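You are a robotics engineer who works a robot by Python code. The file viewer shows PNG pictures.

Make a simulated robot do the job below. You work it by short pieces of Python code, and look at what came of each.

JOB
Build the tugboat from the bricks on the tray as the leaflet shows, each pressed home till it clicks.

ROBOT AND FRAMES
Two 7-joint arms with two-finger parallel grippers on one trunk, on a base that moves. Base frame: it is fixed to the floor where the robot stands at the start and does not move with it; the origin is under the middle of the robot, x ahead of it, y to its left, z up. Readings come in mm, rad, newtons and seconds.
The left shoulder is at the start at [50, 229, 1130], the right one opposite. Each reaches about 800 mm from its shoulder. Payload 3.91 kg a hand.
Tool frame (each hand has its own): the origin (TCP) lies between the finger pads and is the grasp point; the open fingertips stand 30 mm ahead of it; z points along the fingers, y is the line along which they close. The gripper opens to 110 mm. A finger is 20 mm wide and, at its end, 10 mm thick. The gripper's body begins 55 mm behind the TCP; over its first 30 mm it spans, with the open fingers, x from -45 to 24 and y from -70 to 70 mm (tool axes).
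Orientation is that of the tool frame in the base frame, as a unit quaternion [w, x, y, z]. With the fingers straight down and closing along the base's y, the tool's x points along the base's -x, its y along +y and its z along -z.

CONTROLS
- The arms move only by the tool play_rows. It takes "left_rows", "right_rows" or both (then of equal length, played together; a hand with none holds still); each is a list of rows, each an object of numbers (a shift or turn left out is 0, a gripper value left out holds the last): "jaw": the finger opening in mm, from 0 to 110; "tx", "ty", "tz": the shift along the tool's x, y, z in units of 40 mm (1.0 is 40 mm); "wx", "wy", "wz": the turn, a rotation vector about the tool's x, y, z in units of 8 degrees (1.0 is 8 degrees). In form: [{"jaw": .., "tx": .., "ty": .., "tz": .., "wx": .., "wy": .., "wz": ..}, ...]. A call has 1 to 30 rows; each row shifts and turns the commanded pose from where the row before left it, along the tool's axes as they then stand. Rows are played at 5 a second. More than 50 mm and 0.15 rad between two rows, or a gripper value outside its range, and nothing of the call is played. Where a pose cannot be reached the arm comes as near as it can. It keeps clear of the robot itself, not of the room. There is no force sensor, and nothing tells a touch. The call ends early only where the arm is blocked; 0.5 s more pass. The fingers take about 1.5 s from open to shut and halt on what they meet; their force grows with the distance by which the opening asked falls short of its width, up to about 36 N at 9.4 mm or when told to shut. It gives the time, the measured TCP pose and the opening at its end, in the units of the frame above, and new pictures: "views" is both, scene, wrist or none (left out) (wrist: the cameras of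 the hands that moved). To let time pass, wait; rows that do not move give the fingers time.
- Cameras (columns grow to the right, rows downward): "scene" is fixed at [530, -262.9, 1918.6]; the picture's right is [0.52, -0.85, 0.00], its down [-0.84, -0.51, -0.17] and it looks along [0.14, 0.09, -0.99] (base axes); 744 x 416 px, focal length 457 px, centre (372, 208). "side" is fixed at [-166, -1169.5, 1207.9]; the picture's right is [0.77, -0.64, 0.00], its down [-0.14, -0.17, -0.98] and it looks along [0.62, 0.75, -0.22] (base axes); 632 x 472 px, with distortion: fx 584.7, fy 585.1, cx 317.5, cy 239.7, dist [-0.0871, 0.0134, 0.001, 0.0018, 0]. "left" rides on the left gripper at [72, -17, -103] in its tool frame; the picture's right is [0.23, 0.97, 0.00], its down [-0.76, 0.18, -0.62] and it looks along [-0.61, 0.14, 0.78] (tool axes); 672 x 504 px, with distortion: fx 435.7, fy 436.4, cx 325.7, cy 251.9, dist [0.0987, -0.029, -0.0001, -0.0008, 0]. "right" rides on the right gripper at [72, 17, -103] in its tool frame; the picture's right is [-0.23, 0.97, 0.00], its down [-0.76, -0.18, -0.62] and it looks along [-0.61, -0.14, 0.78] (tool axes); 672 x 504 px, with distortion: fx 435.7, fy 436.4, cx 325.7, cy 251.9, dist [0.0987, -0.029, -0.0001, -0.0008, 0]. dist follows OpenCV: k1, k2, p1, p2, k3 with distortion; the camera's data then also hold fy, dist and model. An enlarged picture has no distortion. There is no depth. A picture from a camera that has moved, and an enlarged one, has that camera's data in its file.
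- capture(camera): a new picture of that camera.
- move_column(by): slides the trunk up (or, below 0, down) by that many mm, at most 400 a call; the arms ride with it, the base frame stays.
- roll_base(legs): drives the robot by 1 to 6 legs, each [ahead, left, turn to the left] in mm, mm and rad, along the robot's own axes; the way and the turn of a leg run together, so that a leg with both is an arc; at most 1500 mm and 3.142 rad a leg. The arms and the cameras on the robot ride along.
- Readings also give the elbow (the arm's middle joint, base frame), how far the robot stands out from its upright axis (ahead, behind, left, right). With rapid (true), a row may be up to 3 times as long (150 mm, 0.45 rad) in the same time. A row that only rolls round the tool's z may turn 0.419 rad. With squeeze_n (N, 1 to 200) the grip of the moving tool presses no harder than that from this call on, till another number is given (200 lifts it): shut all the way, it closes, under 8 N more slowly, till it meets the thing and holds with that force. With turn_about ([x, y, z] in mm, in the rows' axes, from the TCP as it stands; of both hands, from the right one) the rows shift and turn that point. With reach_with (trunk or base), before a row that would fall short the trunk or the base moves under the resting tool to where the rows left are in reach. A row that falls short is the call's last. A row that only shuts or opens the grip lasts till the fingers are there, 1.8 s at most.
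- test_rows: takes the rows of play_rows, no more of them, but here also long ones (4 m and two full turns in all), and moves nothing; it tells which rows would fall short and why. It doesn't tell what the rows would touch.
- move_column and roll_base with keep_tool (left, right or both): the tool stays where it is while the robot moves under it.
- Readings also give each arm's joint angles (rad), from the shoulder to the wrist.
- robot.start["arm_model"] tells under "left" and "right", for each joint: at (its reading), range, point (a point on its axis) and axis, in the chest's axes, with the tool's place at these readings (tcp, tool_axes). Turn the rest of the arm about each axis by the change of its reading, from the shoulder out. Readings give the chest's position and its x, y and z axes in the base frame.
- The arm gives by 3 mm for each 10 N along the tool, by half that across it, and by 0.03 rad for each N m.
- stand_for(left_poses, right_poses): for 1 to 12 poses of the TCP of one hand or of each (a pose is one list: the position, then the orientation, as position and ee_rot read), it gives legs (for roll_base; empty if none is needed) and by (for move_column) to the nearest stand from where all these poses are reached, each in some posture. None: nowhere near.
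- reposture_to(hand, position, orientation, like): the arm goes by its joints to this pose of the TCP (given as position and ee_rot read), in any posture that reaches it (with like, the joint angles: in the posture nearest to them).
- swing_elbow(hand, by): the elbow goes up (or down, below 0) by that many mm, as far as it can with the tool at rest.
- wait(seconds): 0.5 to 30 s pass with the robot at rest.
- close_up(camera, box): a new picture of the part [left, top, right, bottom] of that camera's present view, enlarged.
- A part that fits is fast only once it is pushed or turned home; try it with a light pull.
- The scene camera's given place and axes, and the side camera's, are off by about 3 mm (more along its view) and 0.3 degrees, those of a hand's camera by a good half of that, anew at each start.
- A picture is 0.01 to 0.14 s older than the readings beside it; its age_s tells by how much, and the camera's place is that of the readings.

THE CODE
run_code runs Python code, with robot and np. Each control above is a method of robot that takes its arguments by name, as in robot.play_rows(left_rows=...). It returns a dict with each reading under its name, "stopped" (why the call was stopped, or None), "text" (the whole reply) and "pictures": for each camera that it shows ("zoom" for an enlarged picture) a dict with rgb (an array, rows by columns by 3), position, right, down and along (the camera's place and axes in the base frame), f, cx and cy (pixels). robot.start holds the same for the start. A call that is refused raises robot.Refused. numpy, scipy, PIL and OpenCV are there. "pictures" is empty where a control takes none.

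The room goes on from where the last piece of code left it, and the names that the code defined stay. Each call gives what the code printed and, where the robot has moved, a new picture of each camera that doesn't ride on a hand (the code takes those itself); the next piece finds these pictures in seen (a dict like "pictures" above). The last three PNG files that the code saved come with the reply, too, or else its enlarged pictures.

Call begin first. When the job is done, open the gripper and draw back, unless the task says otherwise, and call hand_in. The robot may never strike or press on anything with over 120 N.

Request:
begin()

```text
The code runs in /workdir/runs/start0.
t: 0.0
left_position: [449.5, 96.8, 1085.4]
left_ee_rot: [0.0, 0.0, 1.0, 0.0]
left_width: 109.8
left_joint angles: [1.784, 0.49, -1.393, 1.641, -1.356, 1.831, -1.946]
left_elbow: [322.7, 357.2, 1192.3]
right_position: [388.0, -283.1, 1108.1]
right_ee_rot: [0.0, 0.0, 1.0, 0.0]
right_width: 110.0
right_joint angles: [-0.351, 2.309, 0.567, 1.927, -0.892, 1.428, -2.494]
right_elbow: [140.0, -453.6, 1328.1]
trunk travel left (down, up): [-350.0, 153.0]
robot x, y, heading: [3.8, -0.5, 0.002]
stands out: [495.0, 295.0, 422.0, 526.0]
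chest position: [-0.2, -0.9, 1130.7]
chest axes: [[1.0, 0.0, 0.0], [0.0, 1.0, 0.0], [0.0, 0.0, 1.0]]
at 0 s; pictures: scene, side
```

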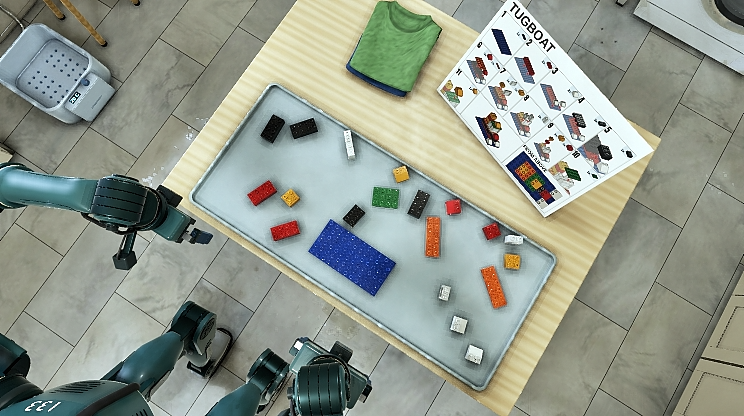

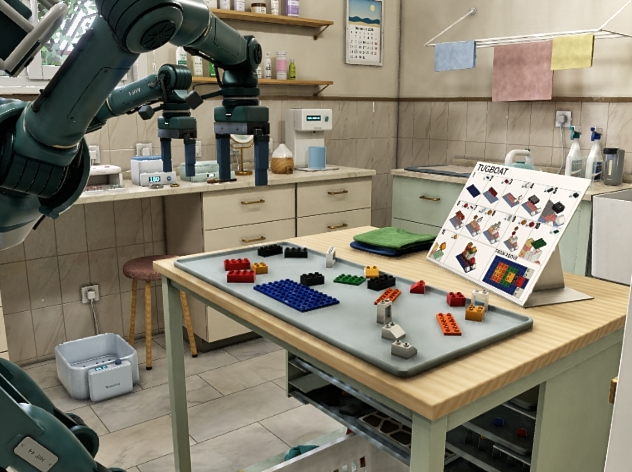

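```python
from PIL import Image
import cv2, json
print(robot.start.keys())
print({k:v for k,v in robot.start.items() if k not in ('pictures','text')})
def save(p,name):
    Image.fromarray(p['rgb']).save(name)
r=robot.close_up(camera='side',box=[420,150,600,310]); save(r['pictures']['zoom'],'a.png'); print(r['text'], r['pictures']['zoom']['rgb'].shape)
r=robot.close_up(camera='scene',box=[430,0,660,220]); save(r['pictures']['zoom'],'b.png')
r=robot.close_up(camera='scene',box=[180,70,570,400]); save(r['pictures']['zoom'],'c.png')
```

```text
dict_keys(['stopped', 'text', 't', 'left_position', 'left_ee_rot', 'left_width', 'left_joint angles', 'left_elbow', 'right_position', 'right_ee_rot', 'right_width', 'right_joint angles', 'right_elbow', 'trunk travel left (down, up)', 'robot x, y, heading', 'stands out', 'chest position', 'chest axes', 'pictures', 'arm_model'])
{'stopped': None, 't': 0.0, 'left_position': [449.5, 96.8, 1085.4], 'left_ee_rot': [0.0, 0.0, 1.0, 0.0], 'left_width': 109.8, 'left_joint angles': [1.784, 0.49, -1.393, 1.641, -1.356, 1.831, -1.946], 'left_elbow': [322.7, 357.2, 1192.3], 'right_position': [388.0, -283.1, 1108.1], 'right_ee_rot': [0.0, 0.0, 1.0, 0.0], 'right_width': 110.0, 'right_joint angles': [-0.351, 2.309, 0.567, 1.927, -0.892, 1.428, -2.494], 'right_elbow': [140.0, -453.6, 1328.1], 'trunk travel left (down, up)': [-350.0, 153.0], 'robot x, y, heading': [3.8, -0.5, 0.002], 'stands out': [495.0, 295.0, 422.0, 526.0], 'chest position': [-0.2, -0.9, 1130.7], 'chest axes': [[1.0, 0.0, 0.0], [0.0, 1.0, 0.0], [0.0, 0.0, 1.0]], 'arm_model': {'left': {'at': [1.78408, 0.49079, -1.39277, 1.64096, -1.35664, 1.83102, -1.94604], 'range': [[-1.15192, 2.96706], [-0.40143, 2.56563], [-2.56563, 2.56563], [0.03491, 2.51327], [-2.86234, 2.86234], [-2.00713, 2.00713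], [-3.00197, 3.00197]], 'point': [[50.0, 164.6, 0.0], [50.0, 229.0, 0.0], [130.2, 272.8, 17.4], [325.5, 357.7, 63.3], [377.3, 279.6, 92.1], [449.6, 96.2, 144.6], [449.6, 96.2, 89.6]], 'axis': [[0.0, -1.0, 0.0], [-0.2116, 0.0, 0.9773], [-0.862, -0.4713, -0.1867], [0.2898, -0.1561, -0.9443], [-0.3544, 0.899, -0.2574], [0.9303, 0.3667, -0.0001], [0.0001, 0.0001, 1.0]], 'slides': [False, False, False, False, False, False, False], 'tcp': [449.6, 96.2, -45.4], 'tool_axes': [[-1.0, -0.0003, 0.0001], [-0.0003, 1.0, -0.0001], [-0.0001, -0.0001, -1.0]]}, 'right': {'at': [-0.35151, 2.30942, 0.56741, 1.92684, -0.89169, 1.42733, -2.49442], 'range': [[-1.15192, 2.96706], [-0.40143, 2.56563], [-2.56563, 2.56563], [0.03491, 2.51327], [-2.86234, 2.86234], [-2.00713, 2.00713], [-3.00197, 3.00197]], 'point': [[50.0, -164.6, 0.0], [50.0, -229.0, 0.0], [71.6, -297.8, 58.8], [140.4, -451.0, 197.6], [227.0, -405.0, 196.3], [388.1, -283.2, 167.2], [388.1, -283.2, 112.2]], 'axis': [[0.0, -1.0, 0.0], [-0.9389, 0.0, 0.3443], [0.2318, -0.7394, 0.6321], [-0.29, 0.5677, 0.7704], [0.7894, 0.597, -0.1428], [-0.6031, 0.7977, 0.0004], [-0.0001, 0.0005, -1.0]], 'slides': [False, False, False, False, False, False, False], 'tcp': [388.1, -283.1, -22.8], 'tool_axes': [[-1.0, -0.0002, 0.0001], [-0.0002, 1.0, 0.0005], [-0.0001, 0.0005, -1.0]]}}}
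2.89 times; it has an f, cx and cy of its own (472, 632, 3)
at 0 s; pictures: a.png, b.png, c.png
```

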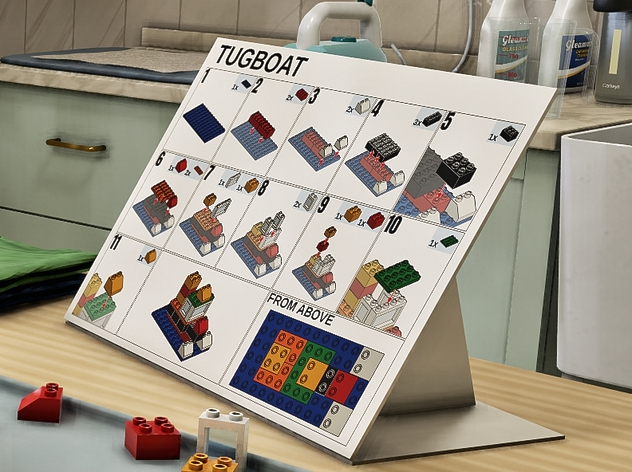

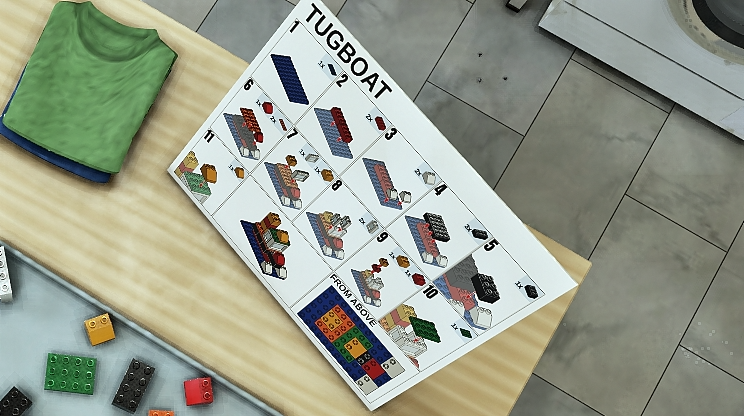

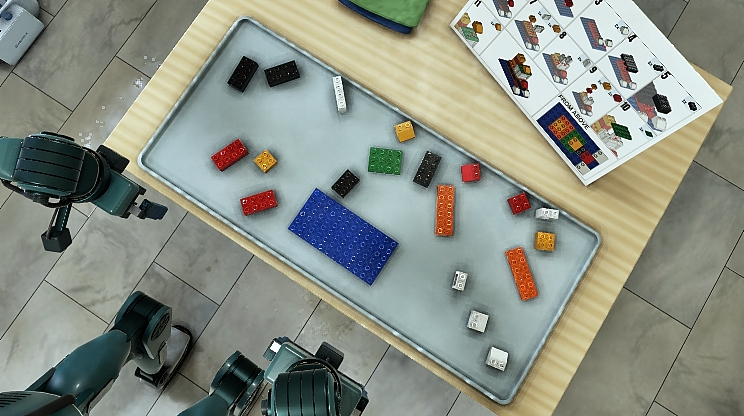

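```python
def zoom(cam,box):
    r=robot.close_up(camera=cam,box=[int(round(b)) for b in box]); return r['pictures']['zoom']
z=zoom('side',[462,168,542,228]); save(z,'a.png')
z=zoom('side',[520,175,600,235]); save(z,'b.png')
z=zoom('side',[440,200,520,260]); save(z,'c.png')
for k,v in robot.start['pictures'].items(): print(k,{a:b for a,b in v.items() if a!='rgb'})
print({a:b for a,b in z.items() if a!='rgb'})
```

```text
scene {'position': array([ 530. , -262.9, 1918.6]), 'right': array([ 0.5192, -0.8547,  0.    ]), 'down': array([-0.8428, -0.512 , -0.1661]), 'along': array([ 0.142 ,  0.0862, -0.9861]), 'f': 457.1, 'cx': 372.0, 'cy': 208.0, 'age_s': 0.039}
right {'position': array([ 314.3, -267.2, 1211.2]), 'right': array([ 2.274e-01,  9.738e-01, -1.000e-04]), 'down': array([ 0.7608, -0.1777,  0.6243]), 'along': array([ 0.6079, -0.1419, -0.7813]), 'f': 435.7, 'cx': 325.7, 'cy': 251.9, 'fy': 436.4, 'dist': array([ 0.0987, -0.029 , -0.0001, -0.0008,  0.    ]), 'model': 'radial', 'age_s': 0.028}
left {'position': array([ 376.8,   80.4, 1187.9]), 'right': array([-2.281e-01,  9.737e-01,  3.000e-04]), 'down': array([0.7629, 0.1785, 0.6213]), 'along': array([ 0.6049,  0.142 , -0.7835]), 'f': 435.7, 'cx': 325.7, 'cy': 251.9, 'fy': 436.4, 'dist': array([ 0.0987, -0.029 , -0.0001, -0.0008,  0.    ]), 'model': 'radial', 'age_s': 0.038}
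side {'position': array([ -166. , -1169.5,  1207.9]), 'right': array([ 0.7714, -0.6364,  0.    ]), 'down': array([-0.141 , -0.1709, -0.9751]), 'along': array([ 0.6206,  0.7522, -0.2216]), 'f': 584.7, 'cx': 317.5, 'cy': 239.7, 'fy': 585.1, 'dist': array([-0.0871,  0.0134,  0.001 ,  0.0018,  0.    ]), 'model': 'radial', 'age_s': 0.038}
{'position': array([ -166. , -1169.5,  1207.9]), 'right': array([ 0.7714, -0.6364,  0.    ]), 'down': array([-0.141 , -0.1709, -0.9751]), 'along': array([ 0.6206,  0.7522, -0.2216]), 'f': 4532.5, 'cx': -952.4, 'cy': 312.7, 'age_s': 0.038}
at 0 s; pictures: a.png, b.png, c.png
```

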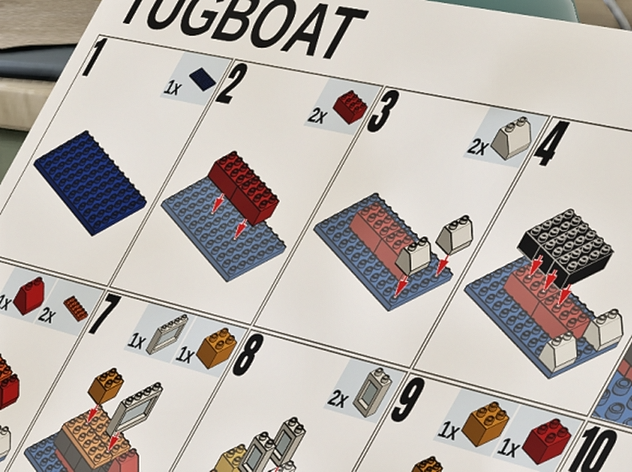

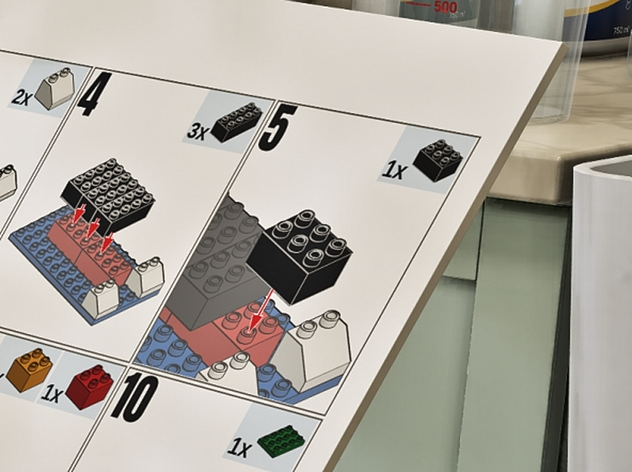

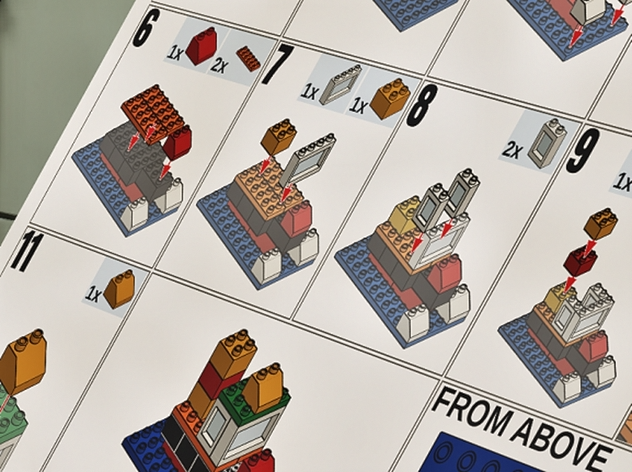

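```python
from scipy.spatial.transform import Rotation as Rot
def Kof(c):
    return np.array([[c['f'],0,c['cx']],[0,c.get('fy',c['f']),c['cy']],[0,0,1.]])
def Rof(c):
    R=np.array([c['right'],c['down'],c['along']],float)
    u,s,vt=np.linalg.svd(R); return u@vt
def dof(c):
    return np.array(c['dist'],float) if 'dist' in c and c['dist'] is not None else np.zeros(5)
def ray(c,u,v):
    p=cv2.undistortPoints(np.array([[[u,v]]],float),Kof(c),dof(c))[0,0]
    d=Rof(c).T@np.array([p[0],p[1],1.]); return d/np.linalg.norm(d)
def proj(c,P):
    P=np.atleast_2d(np.array(P,float)); Q=(P-np.array(c['position']))@Rof(c).T
    x=Q[:,0]/Q[:,2]; y=Q[:,1]/Q[:,2]; k1,k2,p1,p2,k3=dof(c); r2=x*x+y*y
    rad=1+k1*r2+k2*r2**2+k3*r2**3
    xd=x*rad+2*p1*x*y+p2*(r2+2*x*x); yd=y*rad+p1*(r2+2*y*y)+2*p2*x*y
    K=Kof(c); return np.stack([K[0,0]*xd+K[0,2],K[1,1]*yd+K[1,2]],1)
def onz(c,u,v,z):
    d=ray(c,u,v); p=np.array(c['position']); return p+d*(z-p[2])/d[2]
def tri(obs):
    A=np.zeros((3,3));b=np.zeros(3)
    for c,u,v in obs:
        d=ray(c,u,v);M=np.eye(3)-np.outer(d,d);A+=M;b+=M@np.array(c['position'])
    X=np.linalg.solve(A,b)
    return X,[float(np.linalg.norm(np.cross(X-np.array(c['position']),ray(c,u,v)))) for c,u,v in obs]
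SC=robot.start['pictures']['scene']; SD=robot.start['pictures']['side']
L={}
for n,a,b in [('TL',(478,161),(507,-1)),('TR',(591,180),(654,150)),('BL',(427,257),(437,90)),('BR',(524,306),(544,217)),('plate1',(253,287),(331,219)),('plate2',(301,311),(375,296)),('plate3',(339,302),(397,264)),('tabcorner',(434,405),(503,420))]:
    L[n],e=tri([(SD,*a),(SC,*b)]); print(n,L[n].round(1),np.round(e,1))
Image.fromarray(np.hstack([robot.start['pictures']['left']['rgb'],robot.start['pictures']['right']['rgb']])).save('a.png')
```

```text
TL [1181.5 -208.  1061.4] [12.6 12.6]
TR [1040.2 -602.5 1060.4] [5.5 5.5]
BL [1049.6 -155.   803.6] [9.5 9.5]
BR [ 898.8 -547.9  799.5] [8.8 8.8]
plate1 [586.3 -72.4 792.3] [34.9 34.9]
plate2 [ 515.  -285.1  807.2] [4.3 4.3]
plate3 [ 608.6 -292.4  807.5] [5.9 5.9]
tabcorner [ 431.1 -689.4  795.5] [10.3 10.3]
at 0 s; pictures: a.png
```

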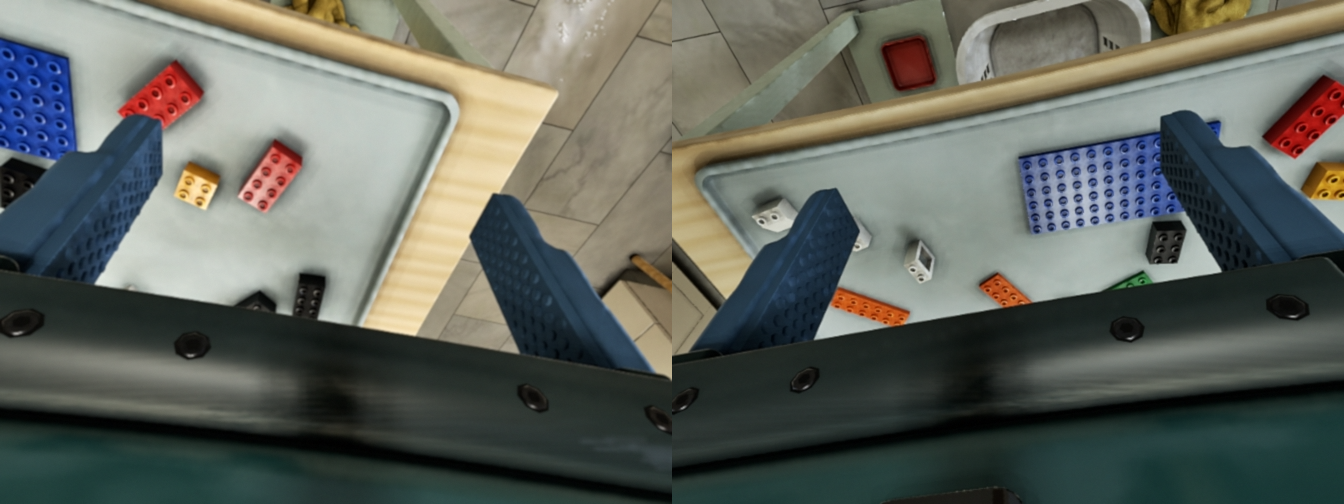

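```python
def zpix(cam_full,z,uv):
    # full-picture pixel -> zoom pixel
    out=[]
    for u,v in uv:
        d=ray(cam_full,u,v); out.append(proj(z,np.array(z['position'])+1000*d)[0])
    return np.array(out)
# find leaflet corners precisely
z1=zoom('side',[420,150,600,310]); z2=zoom('scene',[430,0,660,220])
cs_side=np.array([[218,38],[557,89],[352,461],[65,319]],float)
cs_scene=np.array([[303,-4],[578,283],[369,411],[167,170]],float)
LC=[]
for a,b in zip(cs_side,cs_scene):
    X,e=tri([(z1,*a),(z2,*b)]); print(X.round(1),np.round(e,1)); LC.append(X)
LC=np.array(LC); print([np.linalg.norm(LC[i]-LC[(i+1)%4]) for i in range(4)])
def mosaic(cam,full,zref,cs,boxes,S=5):
    W,H=420*S,297*S
    dst=np.array([[0,0],[W,0],[W,H],[0,H]],np.float32)
    acc=np.zeros((H,W,3));ws=np.zeros((H,W))
    dirs=[ray(zref,*c) for c in cs]
    for b in boxes:
        z=zoom(cam,b)
        src=np.array([proj(z,np.array(z['position'])+1000*d)[0] for d in dirs],np.float32)
        Hm=cv2.getPerspectiveTransform(src,dst)
        h,w=z['rgb'].shape[:2]
        wt=np.minimum.outer(np.minimum(np.arange(h),h-1-np.arange(h)),np.minimum(np.arange(w),w-1-np.arange(w))).astype(np.float32)
        im=cv2.warpPerspective(z['rgb'],Hm,(W,H),flags=cv2.INTER_CUBIC); ww=cv2.warpPerspective(wt,Hm,(W,H))**2
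        acc+=im*ww[...,None]; ws+=ww
    return (acc/np.maximum(ws,1e-6)[...,None]).astype(np.uint8)
boxes=[[x,y,x+100,y+75] for x in (420,460,500) for y in (155,195,235)]
M1=mosaic('side',SD,z1,cs_side,boxes)
Image.fromarray(M1).save('a.png')
```

```text
[1185.1 -207.9 1059.8] [10.7 10.7]
[1041.1 -602.6 1060.1] [5.8 5.8]
[ 897.7 -547.4  798. ] [8.8 8.8]
[1050.2 -152.7  799.7] [8.4 8.4]
[np.float64(420.08246730540395), np.float64(303.8551701469294), np.float64(423.08829620357074), np.float64(298.07941695842015)]
at 0 s; pictures: none, as the robot has not moved
```

View /workdir/runs/start0/a.png

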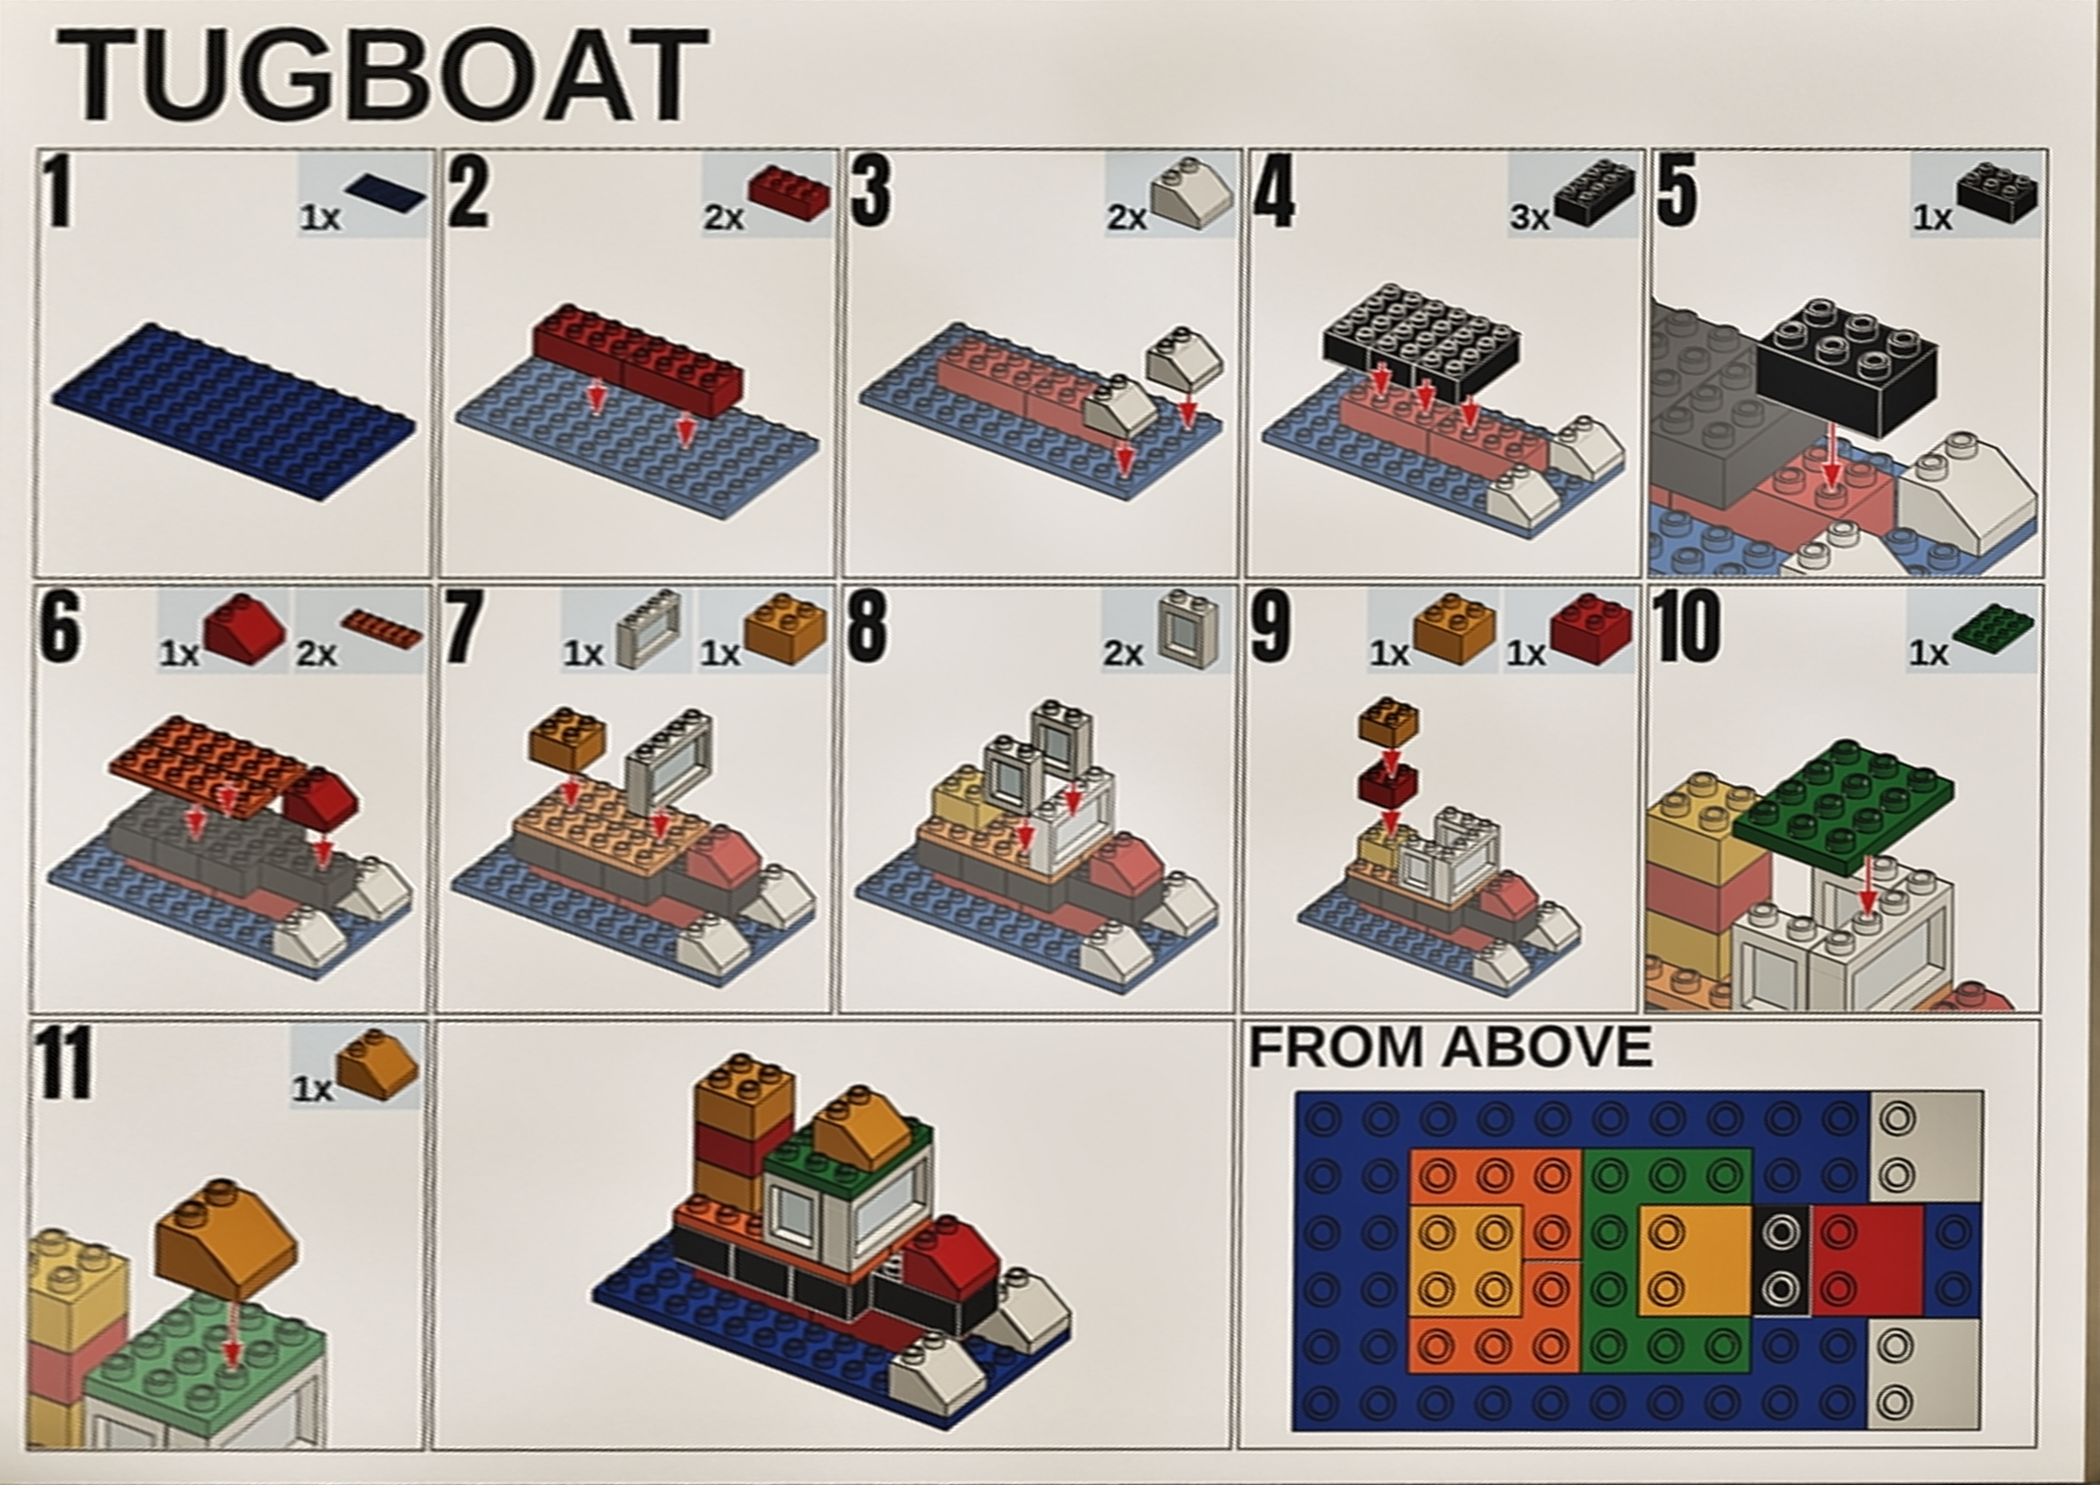

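```python
Image.fromarray(M1).save('leaflet.png')
im=Image.fromarray(M1)
im.crop((440,260,1640,560)).resize((1800,450),Image.LANCZOS).save('a.png')
def ortho(cams,x0,x1,y0,y1,z,S=2):
    # picture: up = +x, left = +y
    H=int((x1-x0)*S);W=int((y1-y0)*S)
    X,Y=np.meshgrid(x1-(np.arange(H)+.5)/S,y1-(np.arange(W)+.5)/S,indexing='ij')
    P=np.stack([X.ravel(),Y.ravel(),np.full(X.size,z)],1)
    acc=np.zeros((H,W,3));ws=np.zeros((H,W))
    for c in cams:
        uv=proj(c,P).reshape(H,W,2).astype(np.float32); h,w=c['rgb'].shape[:2]
        wt=np.clip(np.minimum(np.minimum(uv[...,0],w-1-uv[...,0]),np.minimum(uv[...,1],h-1-uv[...,1])),0,None)**2
        acc+=cv2.remap(c['rgb'],uv[...,0],uv[...,1],cv2.INTER_CUBIC)*wt[...,None]; ws+=wt
    return (acc/np.maximum(ws,1e-6)[...,None]).astype(np.uint8)
def gridify(img,x0,x1,y0,y1,S,step=100):
    img=img.copy()
    for x in range(int(np.ceil(x0/step)*step),int(x1)+1,step):
        r=int((x1-x)*S); cv2.line(img,(0,r),(12,r),(255,0,255),1); cv2.putText(img,str(x),(14,r+4),0,0.4,(255,0,255),1)
    for y in range(int(np.ceil(y0/step)*step),int(y1)+1,step):
        c=int((y1-y)*S); cv2.line(img,(c,0),(c,12),(255,0,255),1); cv2.putText(img,str(y),(c-12,24),0,0.4,(255,0,255),1)
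    return img
zs=[zoom('scene',[x,y,x+160,y+90]) for x in (170,290,410) for y in (70,130,190,250,310)]
O=ortho(zs,400,900,-700,250,815,1.5)
Image.fromarray(gridify(O,400,900,-700,250,1.5)).save('b.png')
```

```text
at 0 s; pictures: a.png, b.png
```

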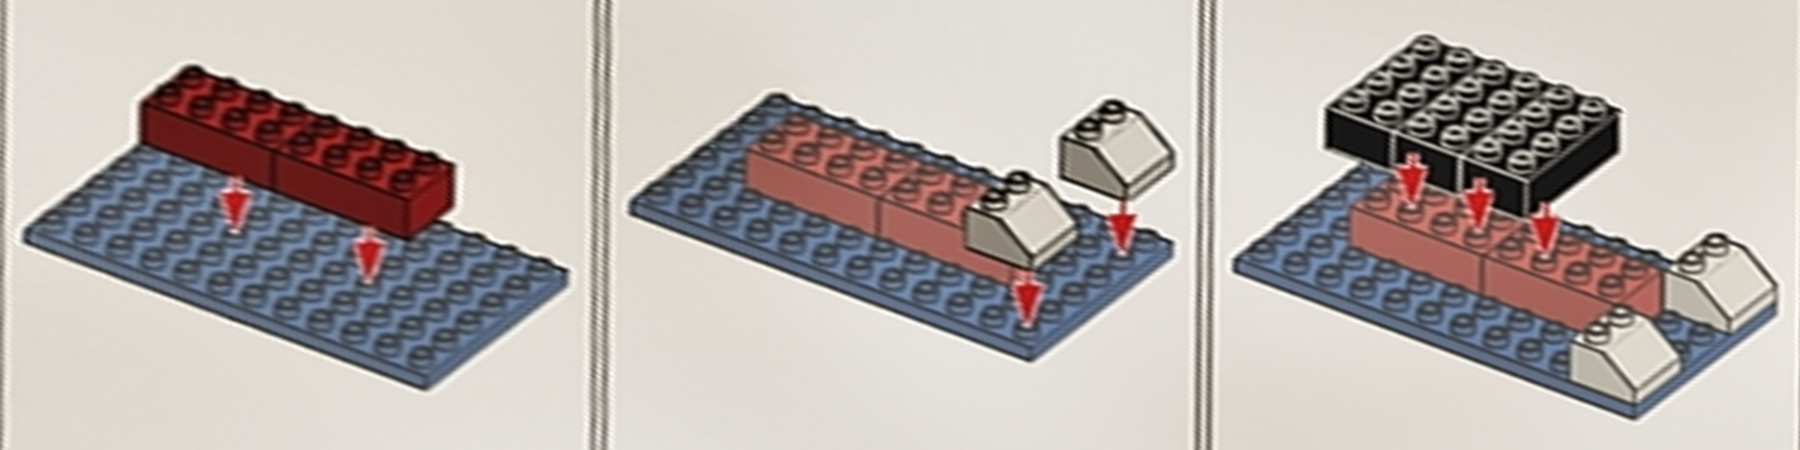

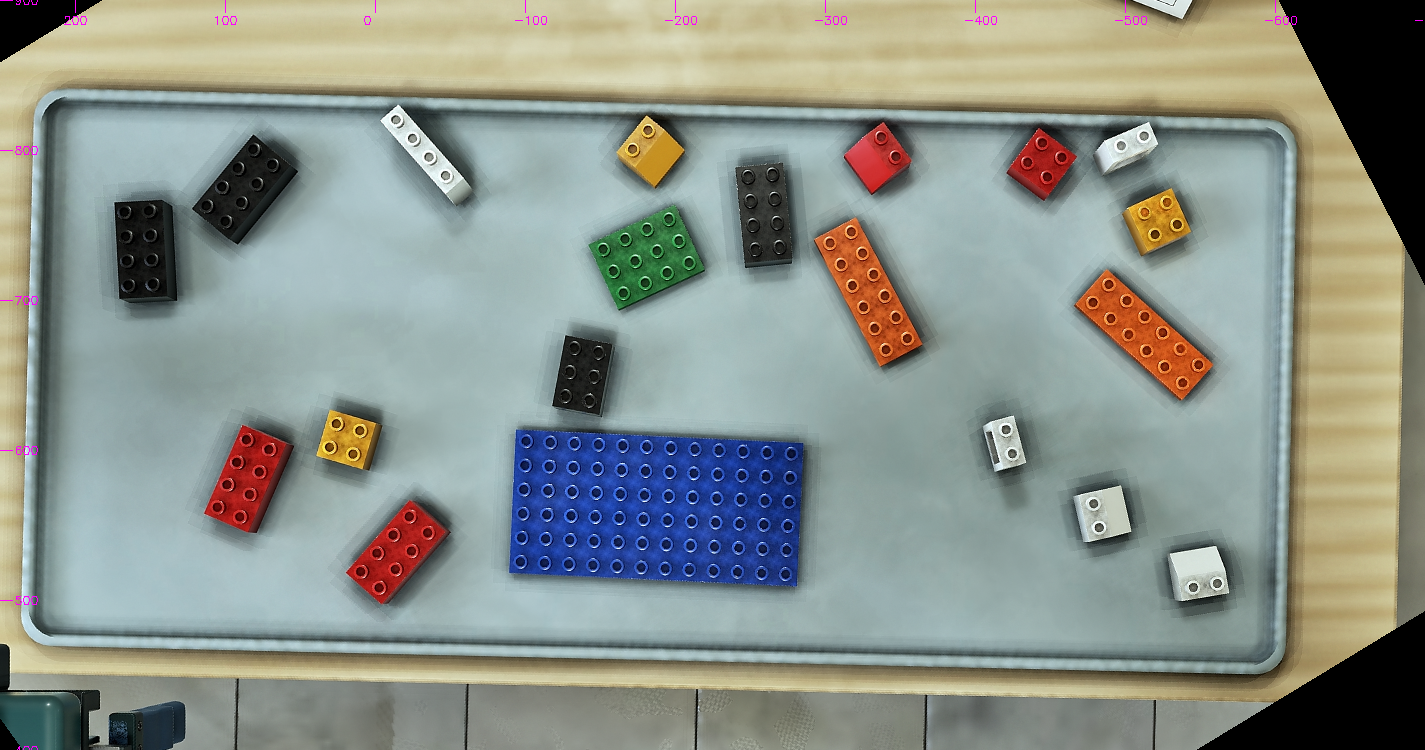

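```python
z=zoom('scene',[100,220,450,416]); save(z,'a.png')
z=zoom('side',[0,240,320,472]); save(z,'b.png')
for uv in [(235,335),(200,375),(270,350),(200,305)]:
    print(uv,[onz(SC,*uv,h).round(0) for h in (50,200,500)])
qd=[0,0,1,0]
print(robot.stand_for(right_poses=[[805,-500,840]+qd,[800,-180,840]+qd,[560,-190,840]+qd,[515,-550,840]+qd,[560,-190,980]+qd])['text'])
print(robot.stand_for(left_poses=[[735,155,840]+qd,[790,-30,840]+qd,[560,-190,840]+qd,[530,-15,840]+qd])['text'])
print(robot.stand_for(right_poses=[[560,-100,840]+qd,[560,-280,840]+qd,[560,-190,980]+qd])['text'])
```

```text
(235, 335) [array([81., 99., 50.]), array([117.,  70., 200.]), array([189.,  12., 500.])]
(200, 375) [array([-115.,  131.,   50.]), array([-63., 100., 200.]), array([ 40.,  36., 500.])]
(270, 350) [array([106., -51.,  50.]), array([140., -68., 200.]), array([ 208., -102.,  500.])]
(200, 305) [array([105., 284.,  50.]), array([139., 240., 200.]), array([207., 153., 500.])]
legs: [[150.0, -150.0, 0.0], [0.0, 0.0, 0.524]]
by: -100.0
legs: [[150.0, -150.0, 0.0], [0.0, 0.0, -0.524]]
by: 0.0
legs: [[75.0, 0.0, 0.0]]
by: 0.0
at 0 s; pictures: scene, side, a.png, b.png
```

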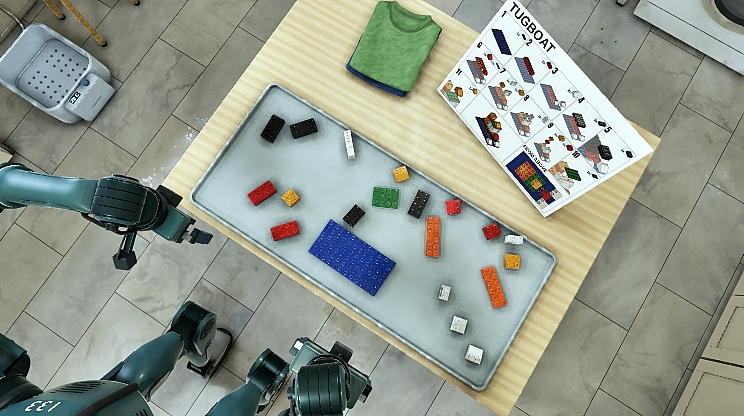

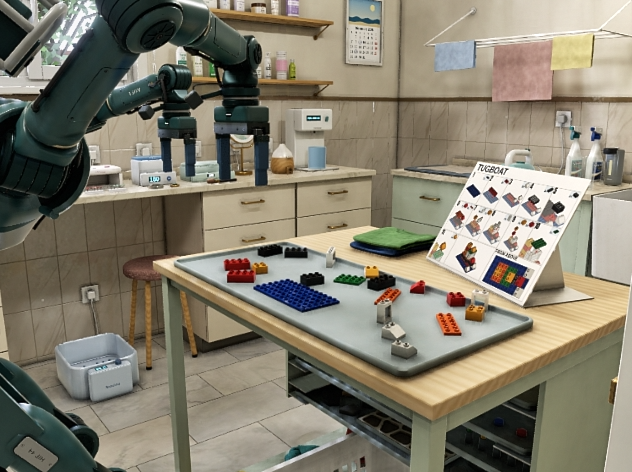

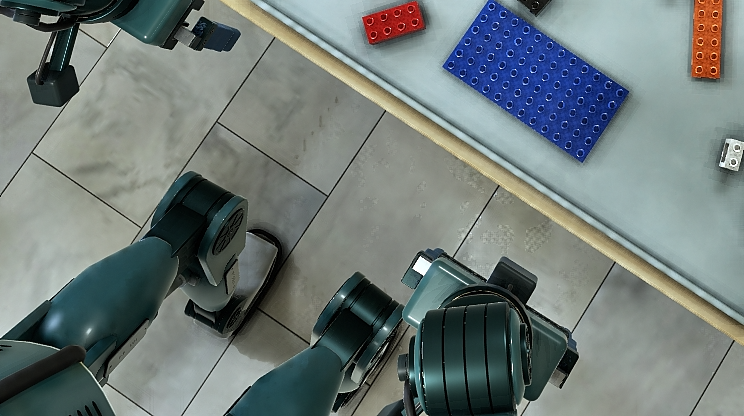

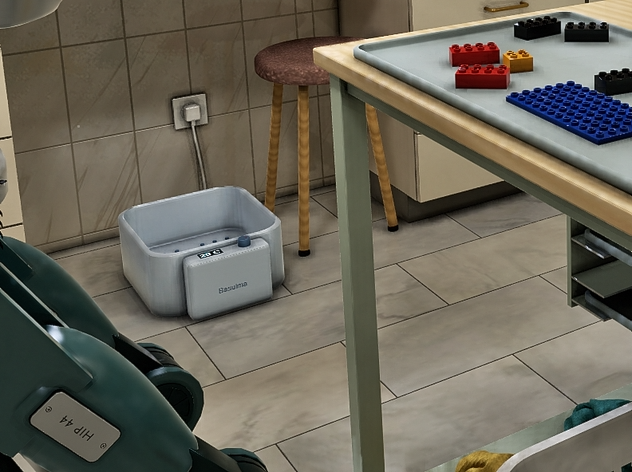

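```python
RC=robot.start['pictures']['right']; LCm=robot.start['pictures']['left']
z1=zoom('right',[100,0,600,200]); save(z1,'a.png')
z2=zoom('side',[180,330,480,472]); save(z2,'b.png')
z3=zoom('side',[0,340,176,472]); save(z3,'c.png')
z4=zoom('scene',[100,220,450,416])
```

```text
at 0 s; pictures: a.png, b.png, c.png
```

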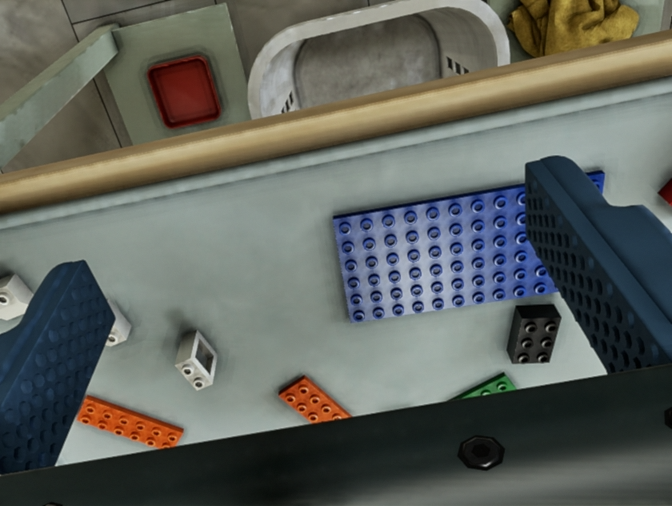

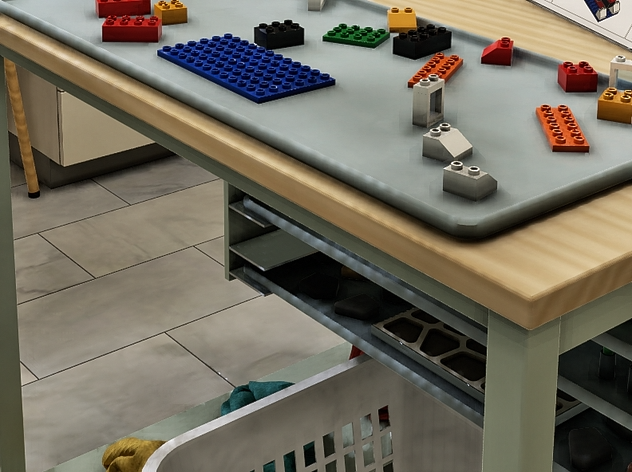

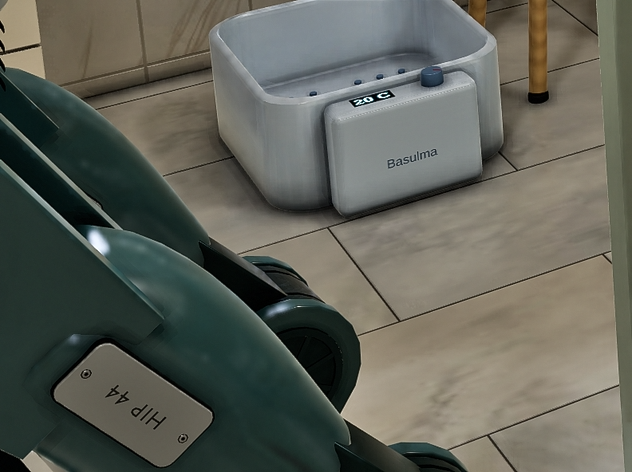

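```python
print('knee',tri([(z3,300,365),(z4,230,228)]))
K,_=tri([(z3,300,365),(z4,230,228)])
print([onz(z4,*uv,K[2]).round() for uv in [(247,200),(190,172),(360,273),(405,312)]])
print('basket',tri([(z1,495,20),(z2,148,468)]))
for h in (300,400,450,500): print(h,[onz(z1,*uv,h).round() for uv in [(280,30),(400,2),(480,3)]],onz(z2,148,468,h).round())
print('shelf',[onz(z1,*uv,h).round() for uv in [(118,27),(225,4)] for h in (100,200)])
```

```text
knee (array([160.50583087, 102.249946  , 450.72672732]), [8.090108198220065, 8.090108198220037])
[array([199., 108., 451.]), array([189., 203., 451.]), array([199., -92., 451.]), array([ 187., -178.,  451.])]
basket (array([540.23542935, -41.59854925, 254.47270681]), [2.944523674082883, 2.944523674082924])
300 [array([ 478., -339.,  300.]), array([ 482., -176.,  300.]), array([507., -72., 300.])] [504. -94. 300.]
400 [array([ 460., -331.,  400.]), array([ 463., -186.,  400.]), array([486., -94., 400.])] [ 430. -213.  400.]
450 [array([ 451., -328.,  450.]), array([ 454., -191.,  450.]), array([ 475., -104.,  450.])] [ 393. -272.  450.]
500 [array([ 442., -324.,  500.]), array([ 445., -196.,  500.]), array([ 465., -115.,  500.])] [ 356. -331.  500.]
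shelf [array([ 448., -616.,  100.]), array([ 436., -584.,  200.]), array([ 457., -433.,  100.]), array([ 444., -418.,  200.])]
at 0 s; pictures: none, as the robot has not moved
```

```python
r=robot.roll_base(legs=[[0,-170,0],[200,0,0]]); print(r['text'])
```

```text
t: 9.2
left_position: [637.9, -71.4, 1084.2]
left_ee_rot: [-0.001, -0.001, 1.0, 0.0]
left_width: 109.8
left_joint angles: [1.784, 0.49, -1.393, 1.641, -1.356, 1.831, -1.946]
left_elbow: [512.4, 189.0, 1196.1]
right_position: [576.7, -451.3, 1107.2]
right_ee_rot: [-0.001, -0.001, 1.0, 0.0]
right_width: 110.0
right_joint angles: [-0.351, 2.309, 0.567, 1.927, -0.892, 1.428, -2.494]
right_elbow: [328.4, -618.6, 1327.9]
trunk travel left (down, up): [-350.0, 153.0]
robot x, y, heading: [192.5, -169.5, 0.004]
stands out: [495.0, 295.0, 422.0, 526.0]
chest position: [187.9, -168.8, 1129.5]
chest axes: [[1.0, 0.0015, -0.0007], [-0.0015, 1.0, 0.0], [0.0007, 0.0, 1.0]]
stopped in leg 2: the robot was blocked; the commanded pose is now the measured one
at 9 s; pictures: scene, side
```

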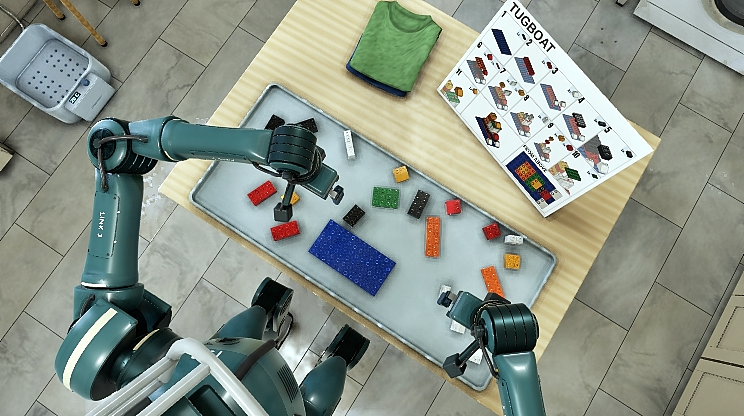

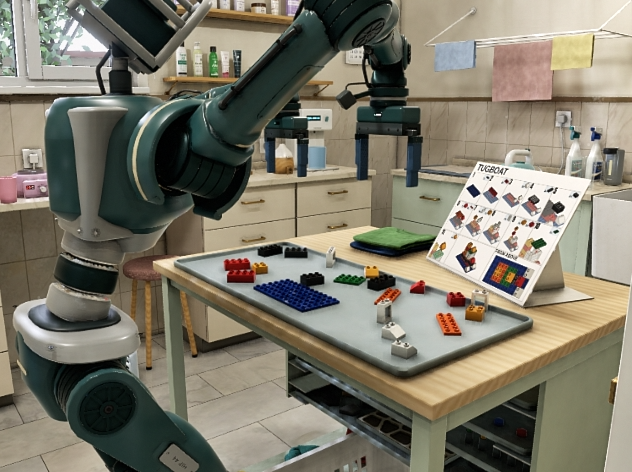

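```python
r=robot.roll_base(legs=[[-20,0,0]]); print(r['text'])
za=zoom('side',[180,330,480,472]); zb=zoom('side',[180,330,480,472])
Image.fromarray(np.hstack([z2['rgb'],za['rgb']])).save('a.png')
z=zoom('scene',[220,250,420,416]); save(z,'b.png')
z=robot.capture(camera='right')['pictures']['right']; zl=robot.capture(camera='left')['pictures']['left']
Image.fromarray(np.hstack([zl['rgb'],z['rgb']])).save('c.png')
```

```text
t: 10.3
left_position: [616.6, -72.1, 1085.9]
left_ee_rot: [0.0, -0.001, 1.0, 0.0]
left_width: 109.8
left_joint angles: [1.784, 0.49, -1.393, 1.641, -1.356, 1.831, -1.946]
left_elbow: [492.1, 186.7, 1191.9]
right_position: [555.5, -451.6, 1108.2]
right_ee_rot: [0.0, -0.001, 1.0, 0.0]
right_width: 110.0
right_joint angles: [-0.351, 2.309, 0.567, 1.927, -0.892, 1.428, -2.494]
right_elbow: [310.5, -619.7, 1326.7]
trunk travel left (down, up): [-350.0, 153.0]
robot x, y, heading: [171.5, -171.6, -0.0]
stands out: [494.0, 295.0, 422.0, 526.0]
chest position: [167.1, -168.8, 1130.3]
chest axes: [[1.0, 0.0014, 0.0007], [-0.0014, 1.0, 0.0], [-0.0007, 0.0, 1.0]]
at 10 s; pictures: scene, side, a.png, b.png, c.png
```

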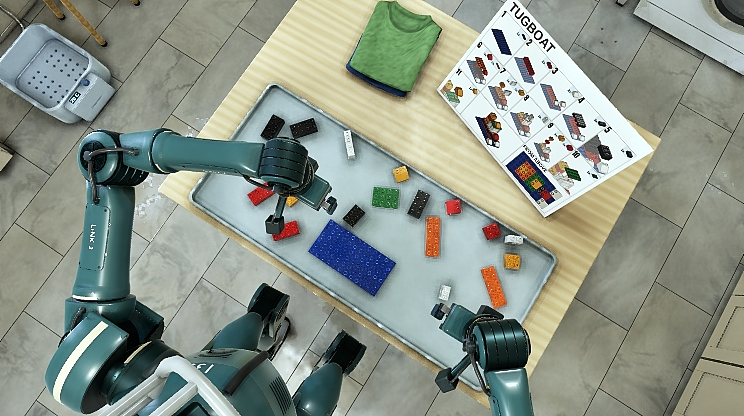

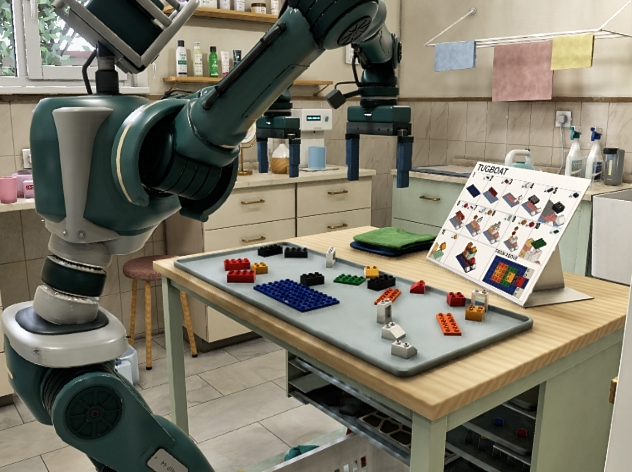

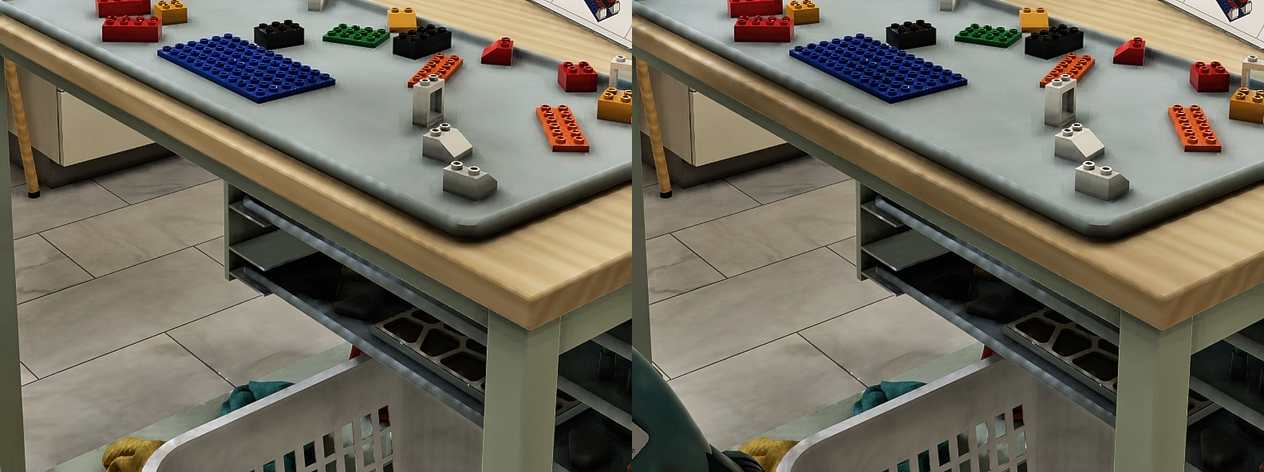

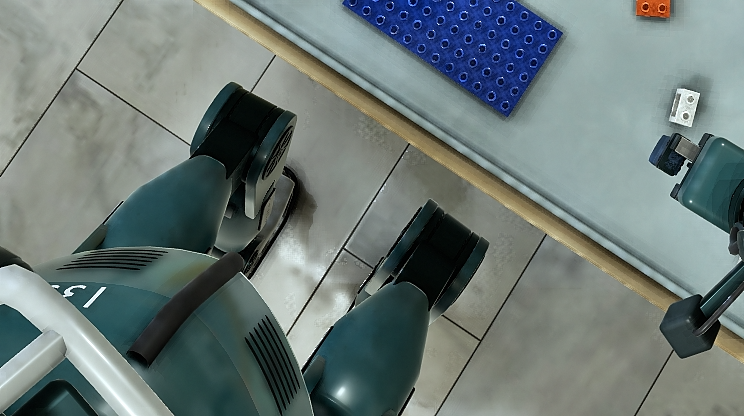

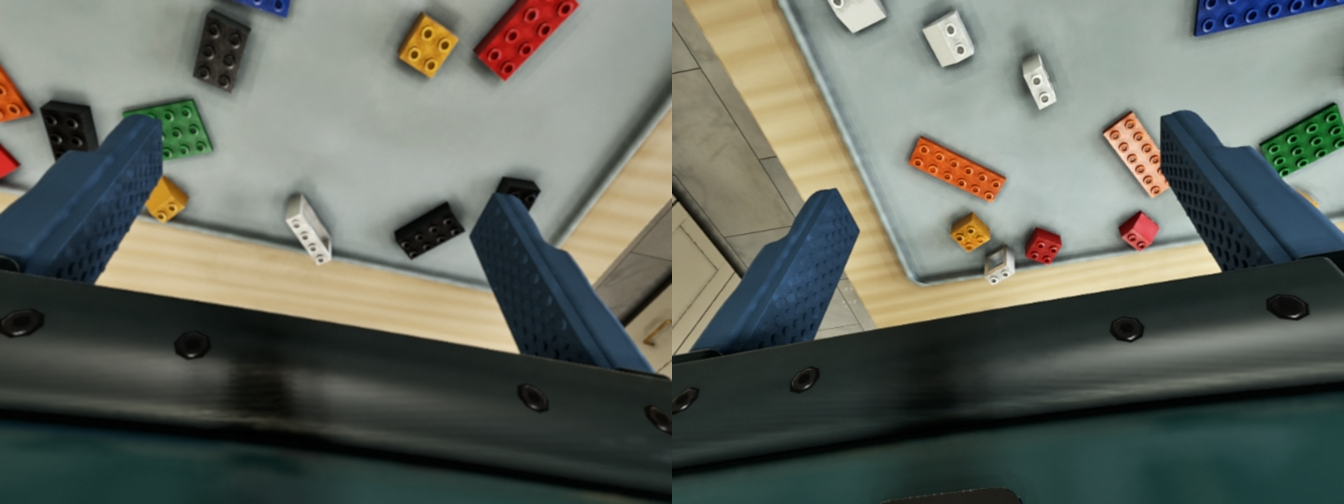

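```python
from scipy.optimize import least_squares
AM=robot.start['arm_model']
def fk(h,q,full=False):
    m=AM[h]; R=np.eye(3); t=np.zeros(3); pts=[]
    for i in range(7):
        a=np.array(m['axis'][i]);a=a/np.linalg.norm(a); p=np.array(m['point'][i])
        pts.append(R@p+t)
        Ri=Rot.from_rotvec(a*(q[i]-m['at'][i])).as_matrix()
        t=R@(p-Ri@p)+t; R=R@Ri
    P=R@np.array(m['tcp'])+t; Rt=R@np.array(m['tool_axes']).T
    return (P,Rt,pts) if full else (P,Rt)
def Rz(a): return Rot.from_euler('z',a,degrees=True).as_matrix()
RD=np.diag([-1.,1,-1])
def Ry(yaw): return Rz(yaw)@RD   # yaw 0: closing along y, camera on the robot's side
def q2R(q): return Rot.from_quat([q[1],q[2],q[3],q[0]]).as_matrix()
def R2q(R):
    x,y,z,w=Rot.from_matrix(R).as_quat(); return [float(w),float(x),float(y),float(z)]
def ik(h,P,R,chest,hd,q0=None):
    Rc=Rz(hd); Pl=Rc.T@(np.array(P)-chest); Rl=Rc.T@R
    rg=np.array(AM[h]['range']); q0=np.array(AM[h]['at'] if q0 is None else q0)
    def f(q):
        p,r=fk(h,q); return np.r_[p-Pl,200*Rot.from_matrix(r@Rl.T).as_rotvec(),0.3*(q-q0)]
    s=least_squares(f,np.clip(q0,rg[:,0]+.03,rg[:,1]-.03),bounds=(rg[:,0]+.02,rg[:,1]-.02))
    return s.x,np.linalg.norm(s.fun[:6])
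ch=np.array([167.1,-168.8,1130.3])
for h,q0 in (('right',AM['right']['at']),('left',AM['left']['at'])):
    for P in ([561,-188,840],[561,-188,960],[735,155,835],[800,-180,835],[805,-500,835],[790,-440,835],[515,-550,835],[530,-15,835],[790,-30,835]):
        q,e=ik(h,P,Ry(0),ch,0); print(h,P,round(e,1),q.round(2))
```

```text
right [561, -188, 840] 106.8 [-1.13  2.55  0.85  2.14 -1.52  0.72 -1.73]
right [561, -188, 960] 67.7 [-1.13  2.55  1.18  2.08 -1.33  1.07 -1.76]
right [735, 155, 835] 412.3 [-1.13  2.55  1.02  2.02 -1.47  0.41 -1.78]
right [800, -180, 835] 201.3 [-1.13  2.55  0.82  1.74 -1.31  0.58 -2.18]
right [805, -500, 835] 82.0 [-1.13  2.55  0.45  1.3  -0.88  0.71 -2.88]
right [790, -440, 835] 83.2 [-1.13  2.55  0.54  1.41 -1.    0.72 -2.7 ]
right [515, -550, 835] 0.0 [-0.75  1.97  0.2   2.05 -1.57  0.92 -2.47]
right [530, -15, 835] 233.2 [-1.13  2.55  0.97  2.25 -1.56  0.56 -1.57]
right [790, -30, 835] 292.9 [-1.13  2.55  0.92  1.86 -1.39  0.5  -1.99]
left [561, -188, 840] 0.0 [ 1.37  0.22 -1.67  1.69 -1.78  1.46 -1.65]
left [561, -188, 960] 0.0 [ 1.59  0.23 -1.53  1.74 -1.54  1.61 -1.63]
left [735, 155, 835] 0.0 [ 1.39  0.73 -1.61  1.13 -1.63  1.37 -2.74]
left [800, -180, 835] 20.4 [ 1.38 -0.32 -1.52  0.13 -1.71  1.34 -2.68]
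left [805, -500, 835] 174.4 [ 1.33 -0.38 -1.57  0.6  -1.81  0.92 -2.13]
left [790, -440, 835] 130.2 [ 1.34 -0.38 -1.57  0.56 -1.79  1.03 -2.18]
left [515, -550, 835] 130.6 [ 1.17 -0.38 -1.57  1.17 -2.    1.14 -1.59]
left [530, -15, 835] 0.0 [ 1.34  0.8  -1.68  2.1  -1.85  1.42 -1.81]
left [790, -30, 835] 0.0 [ 1.4   0.17 -1.62  0.67 -1.61  1.4  -2.64]
at 10 s; pictures: none, as the robot has not moved
```

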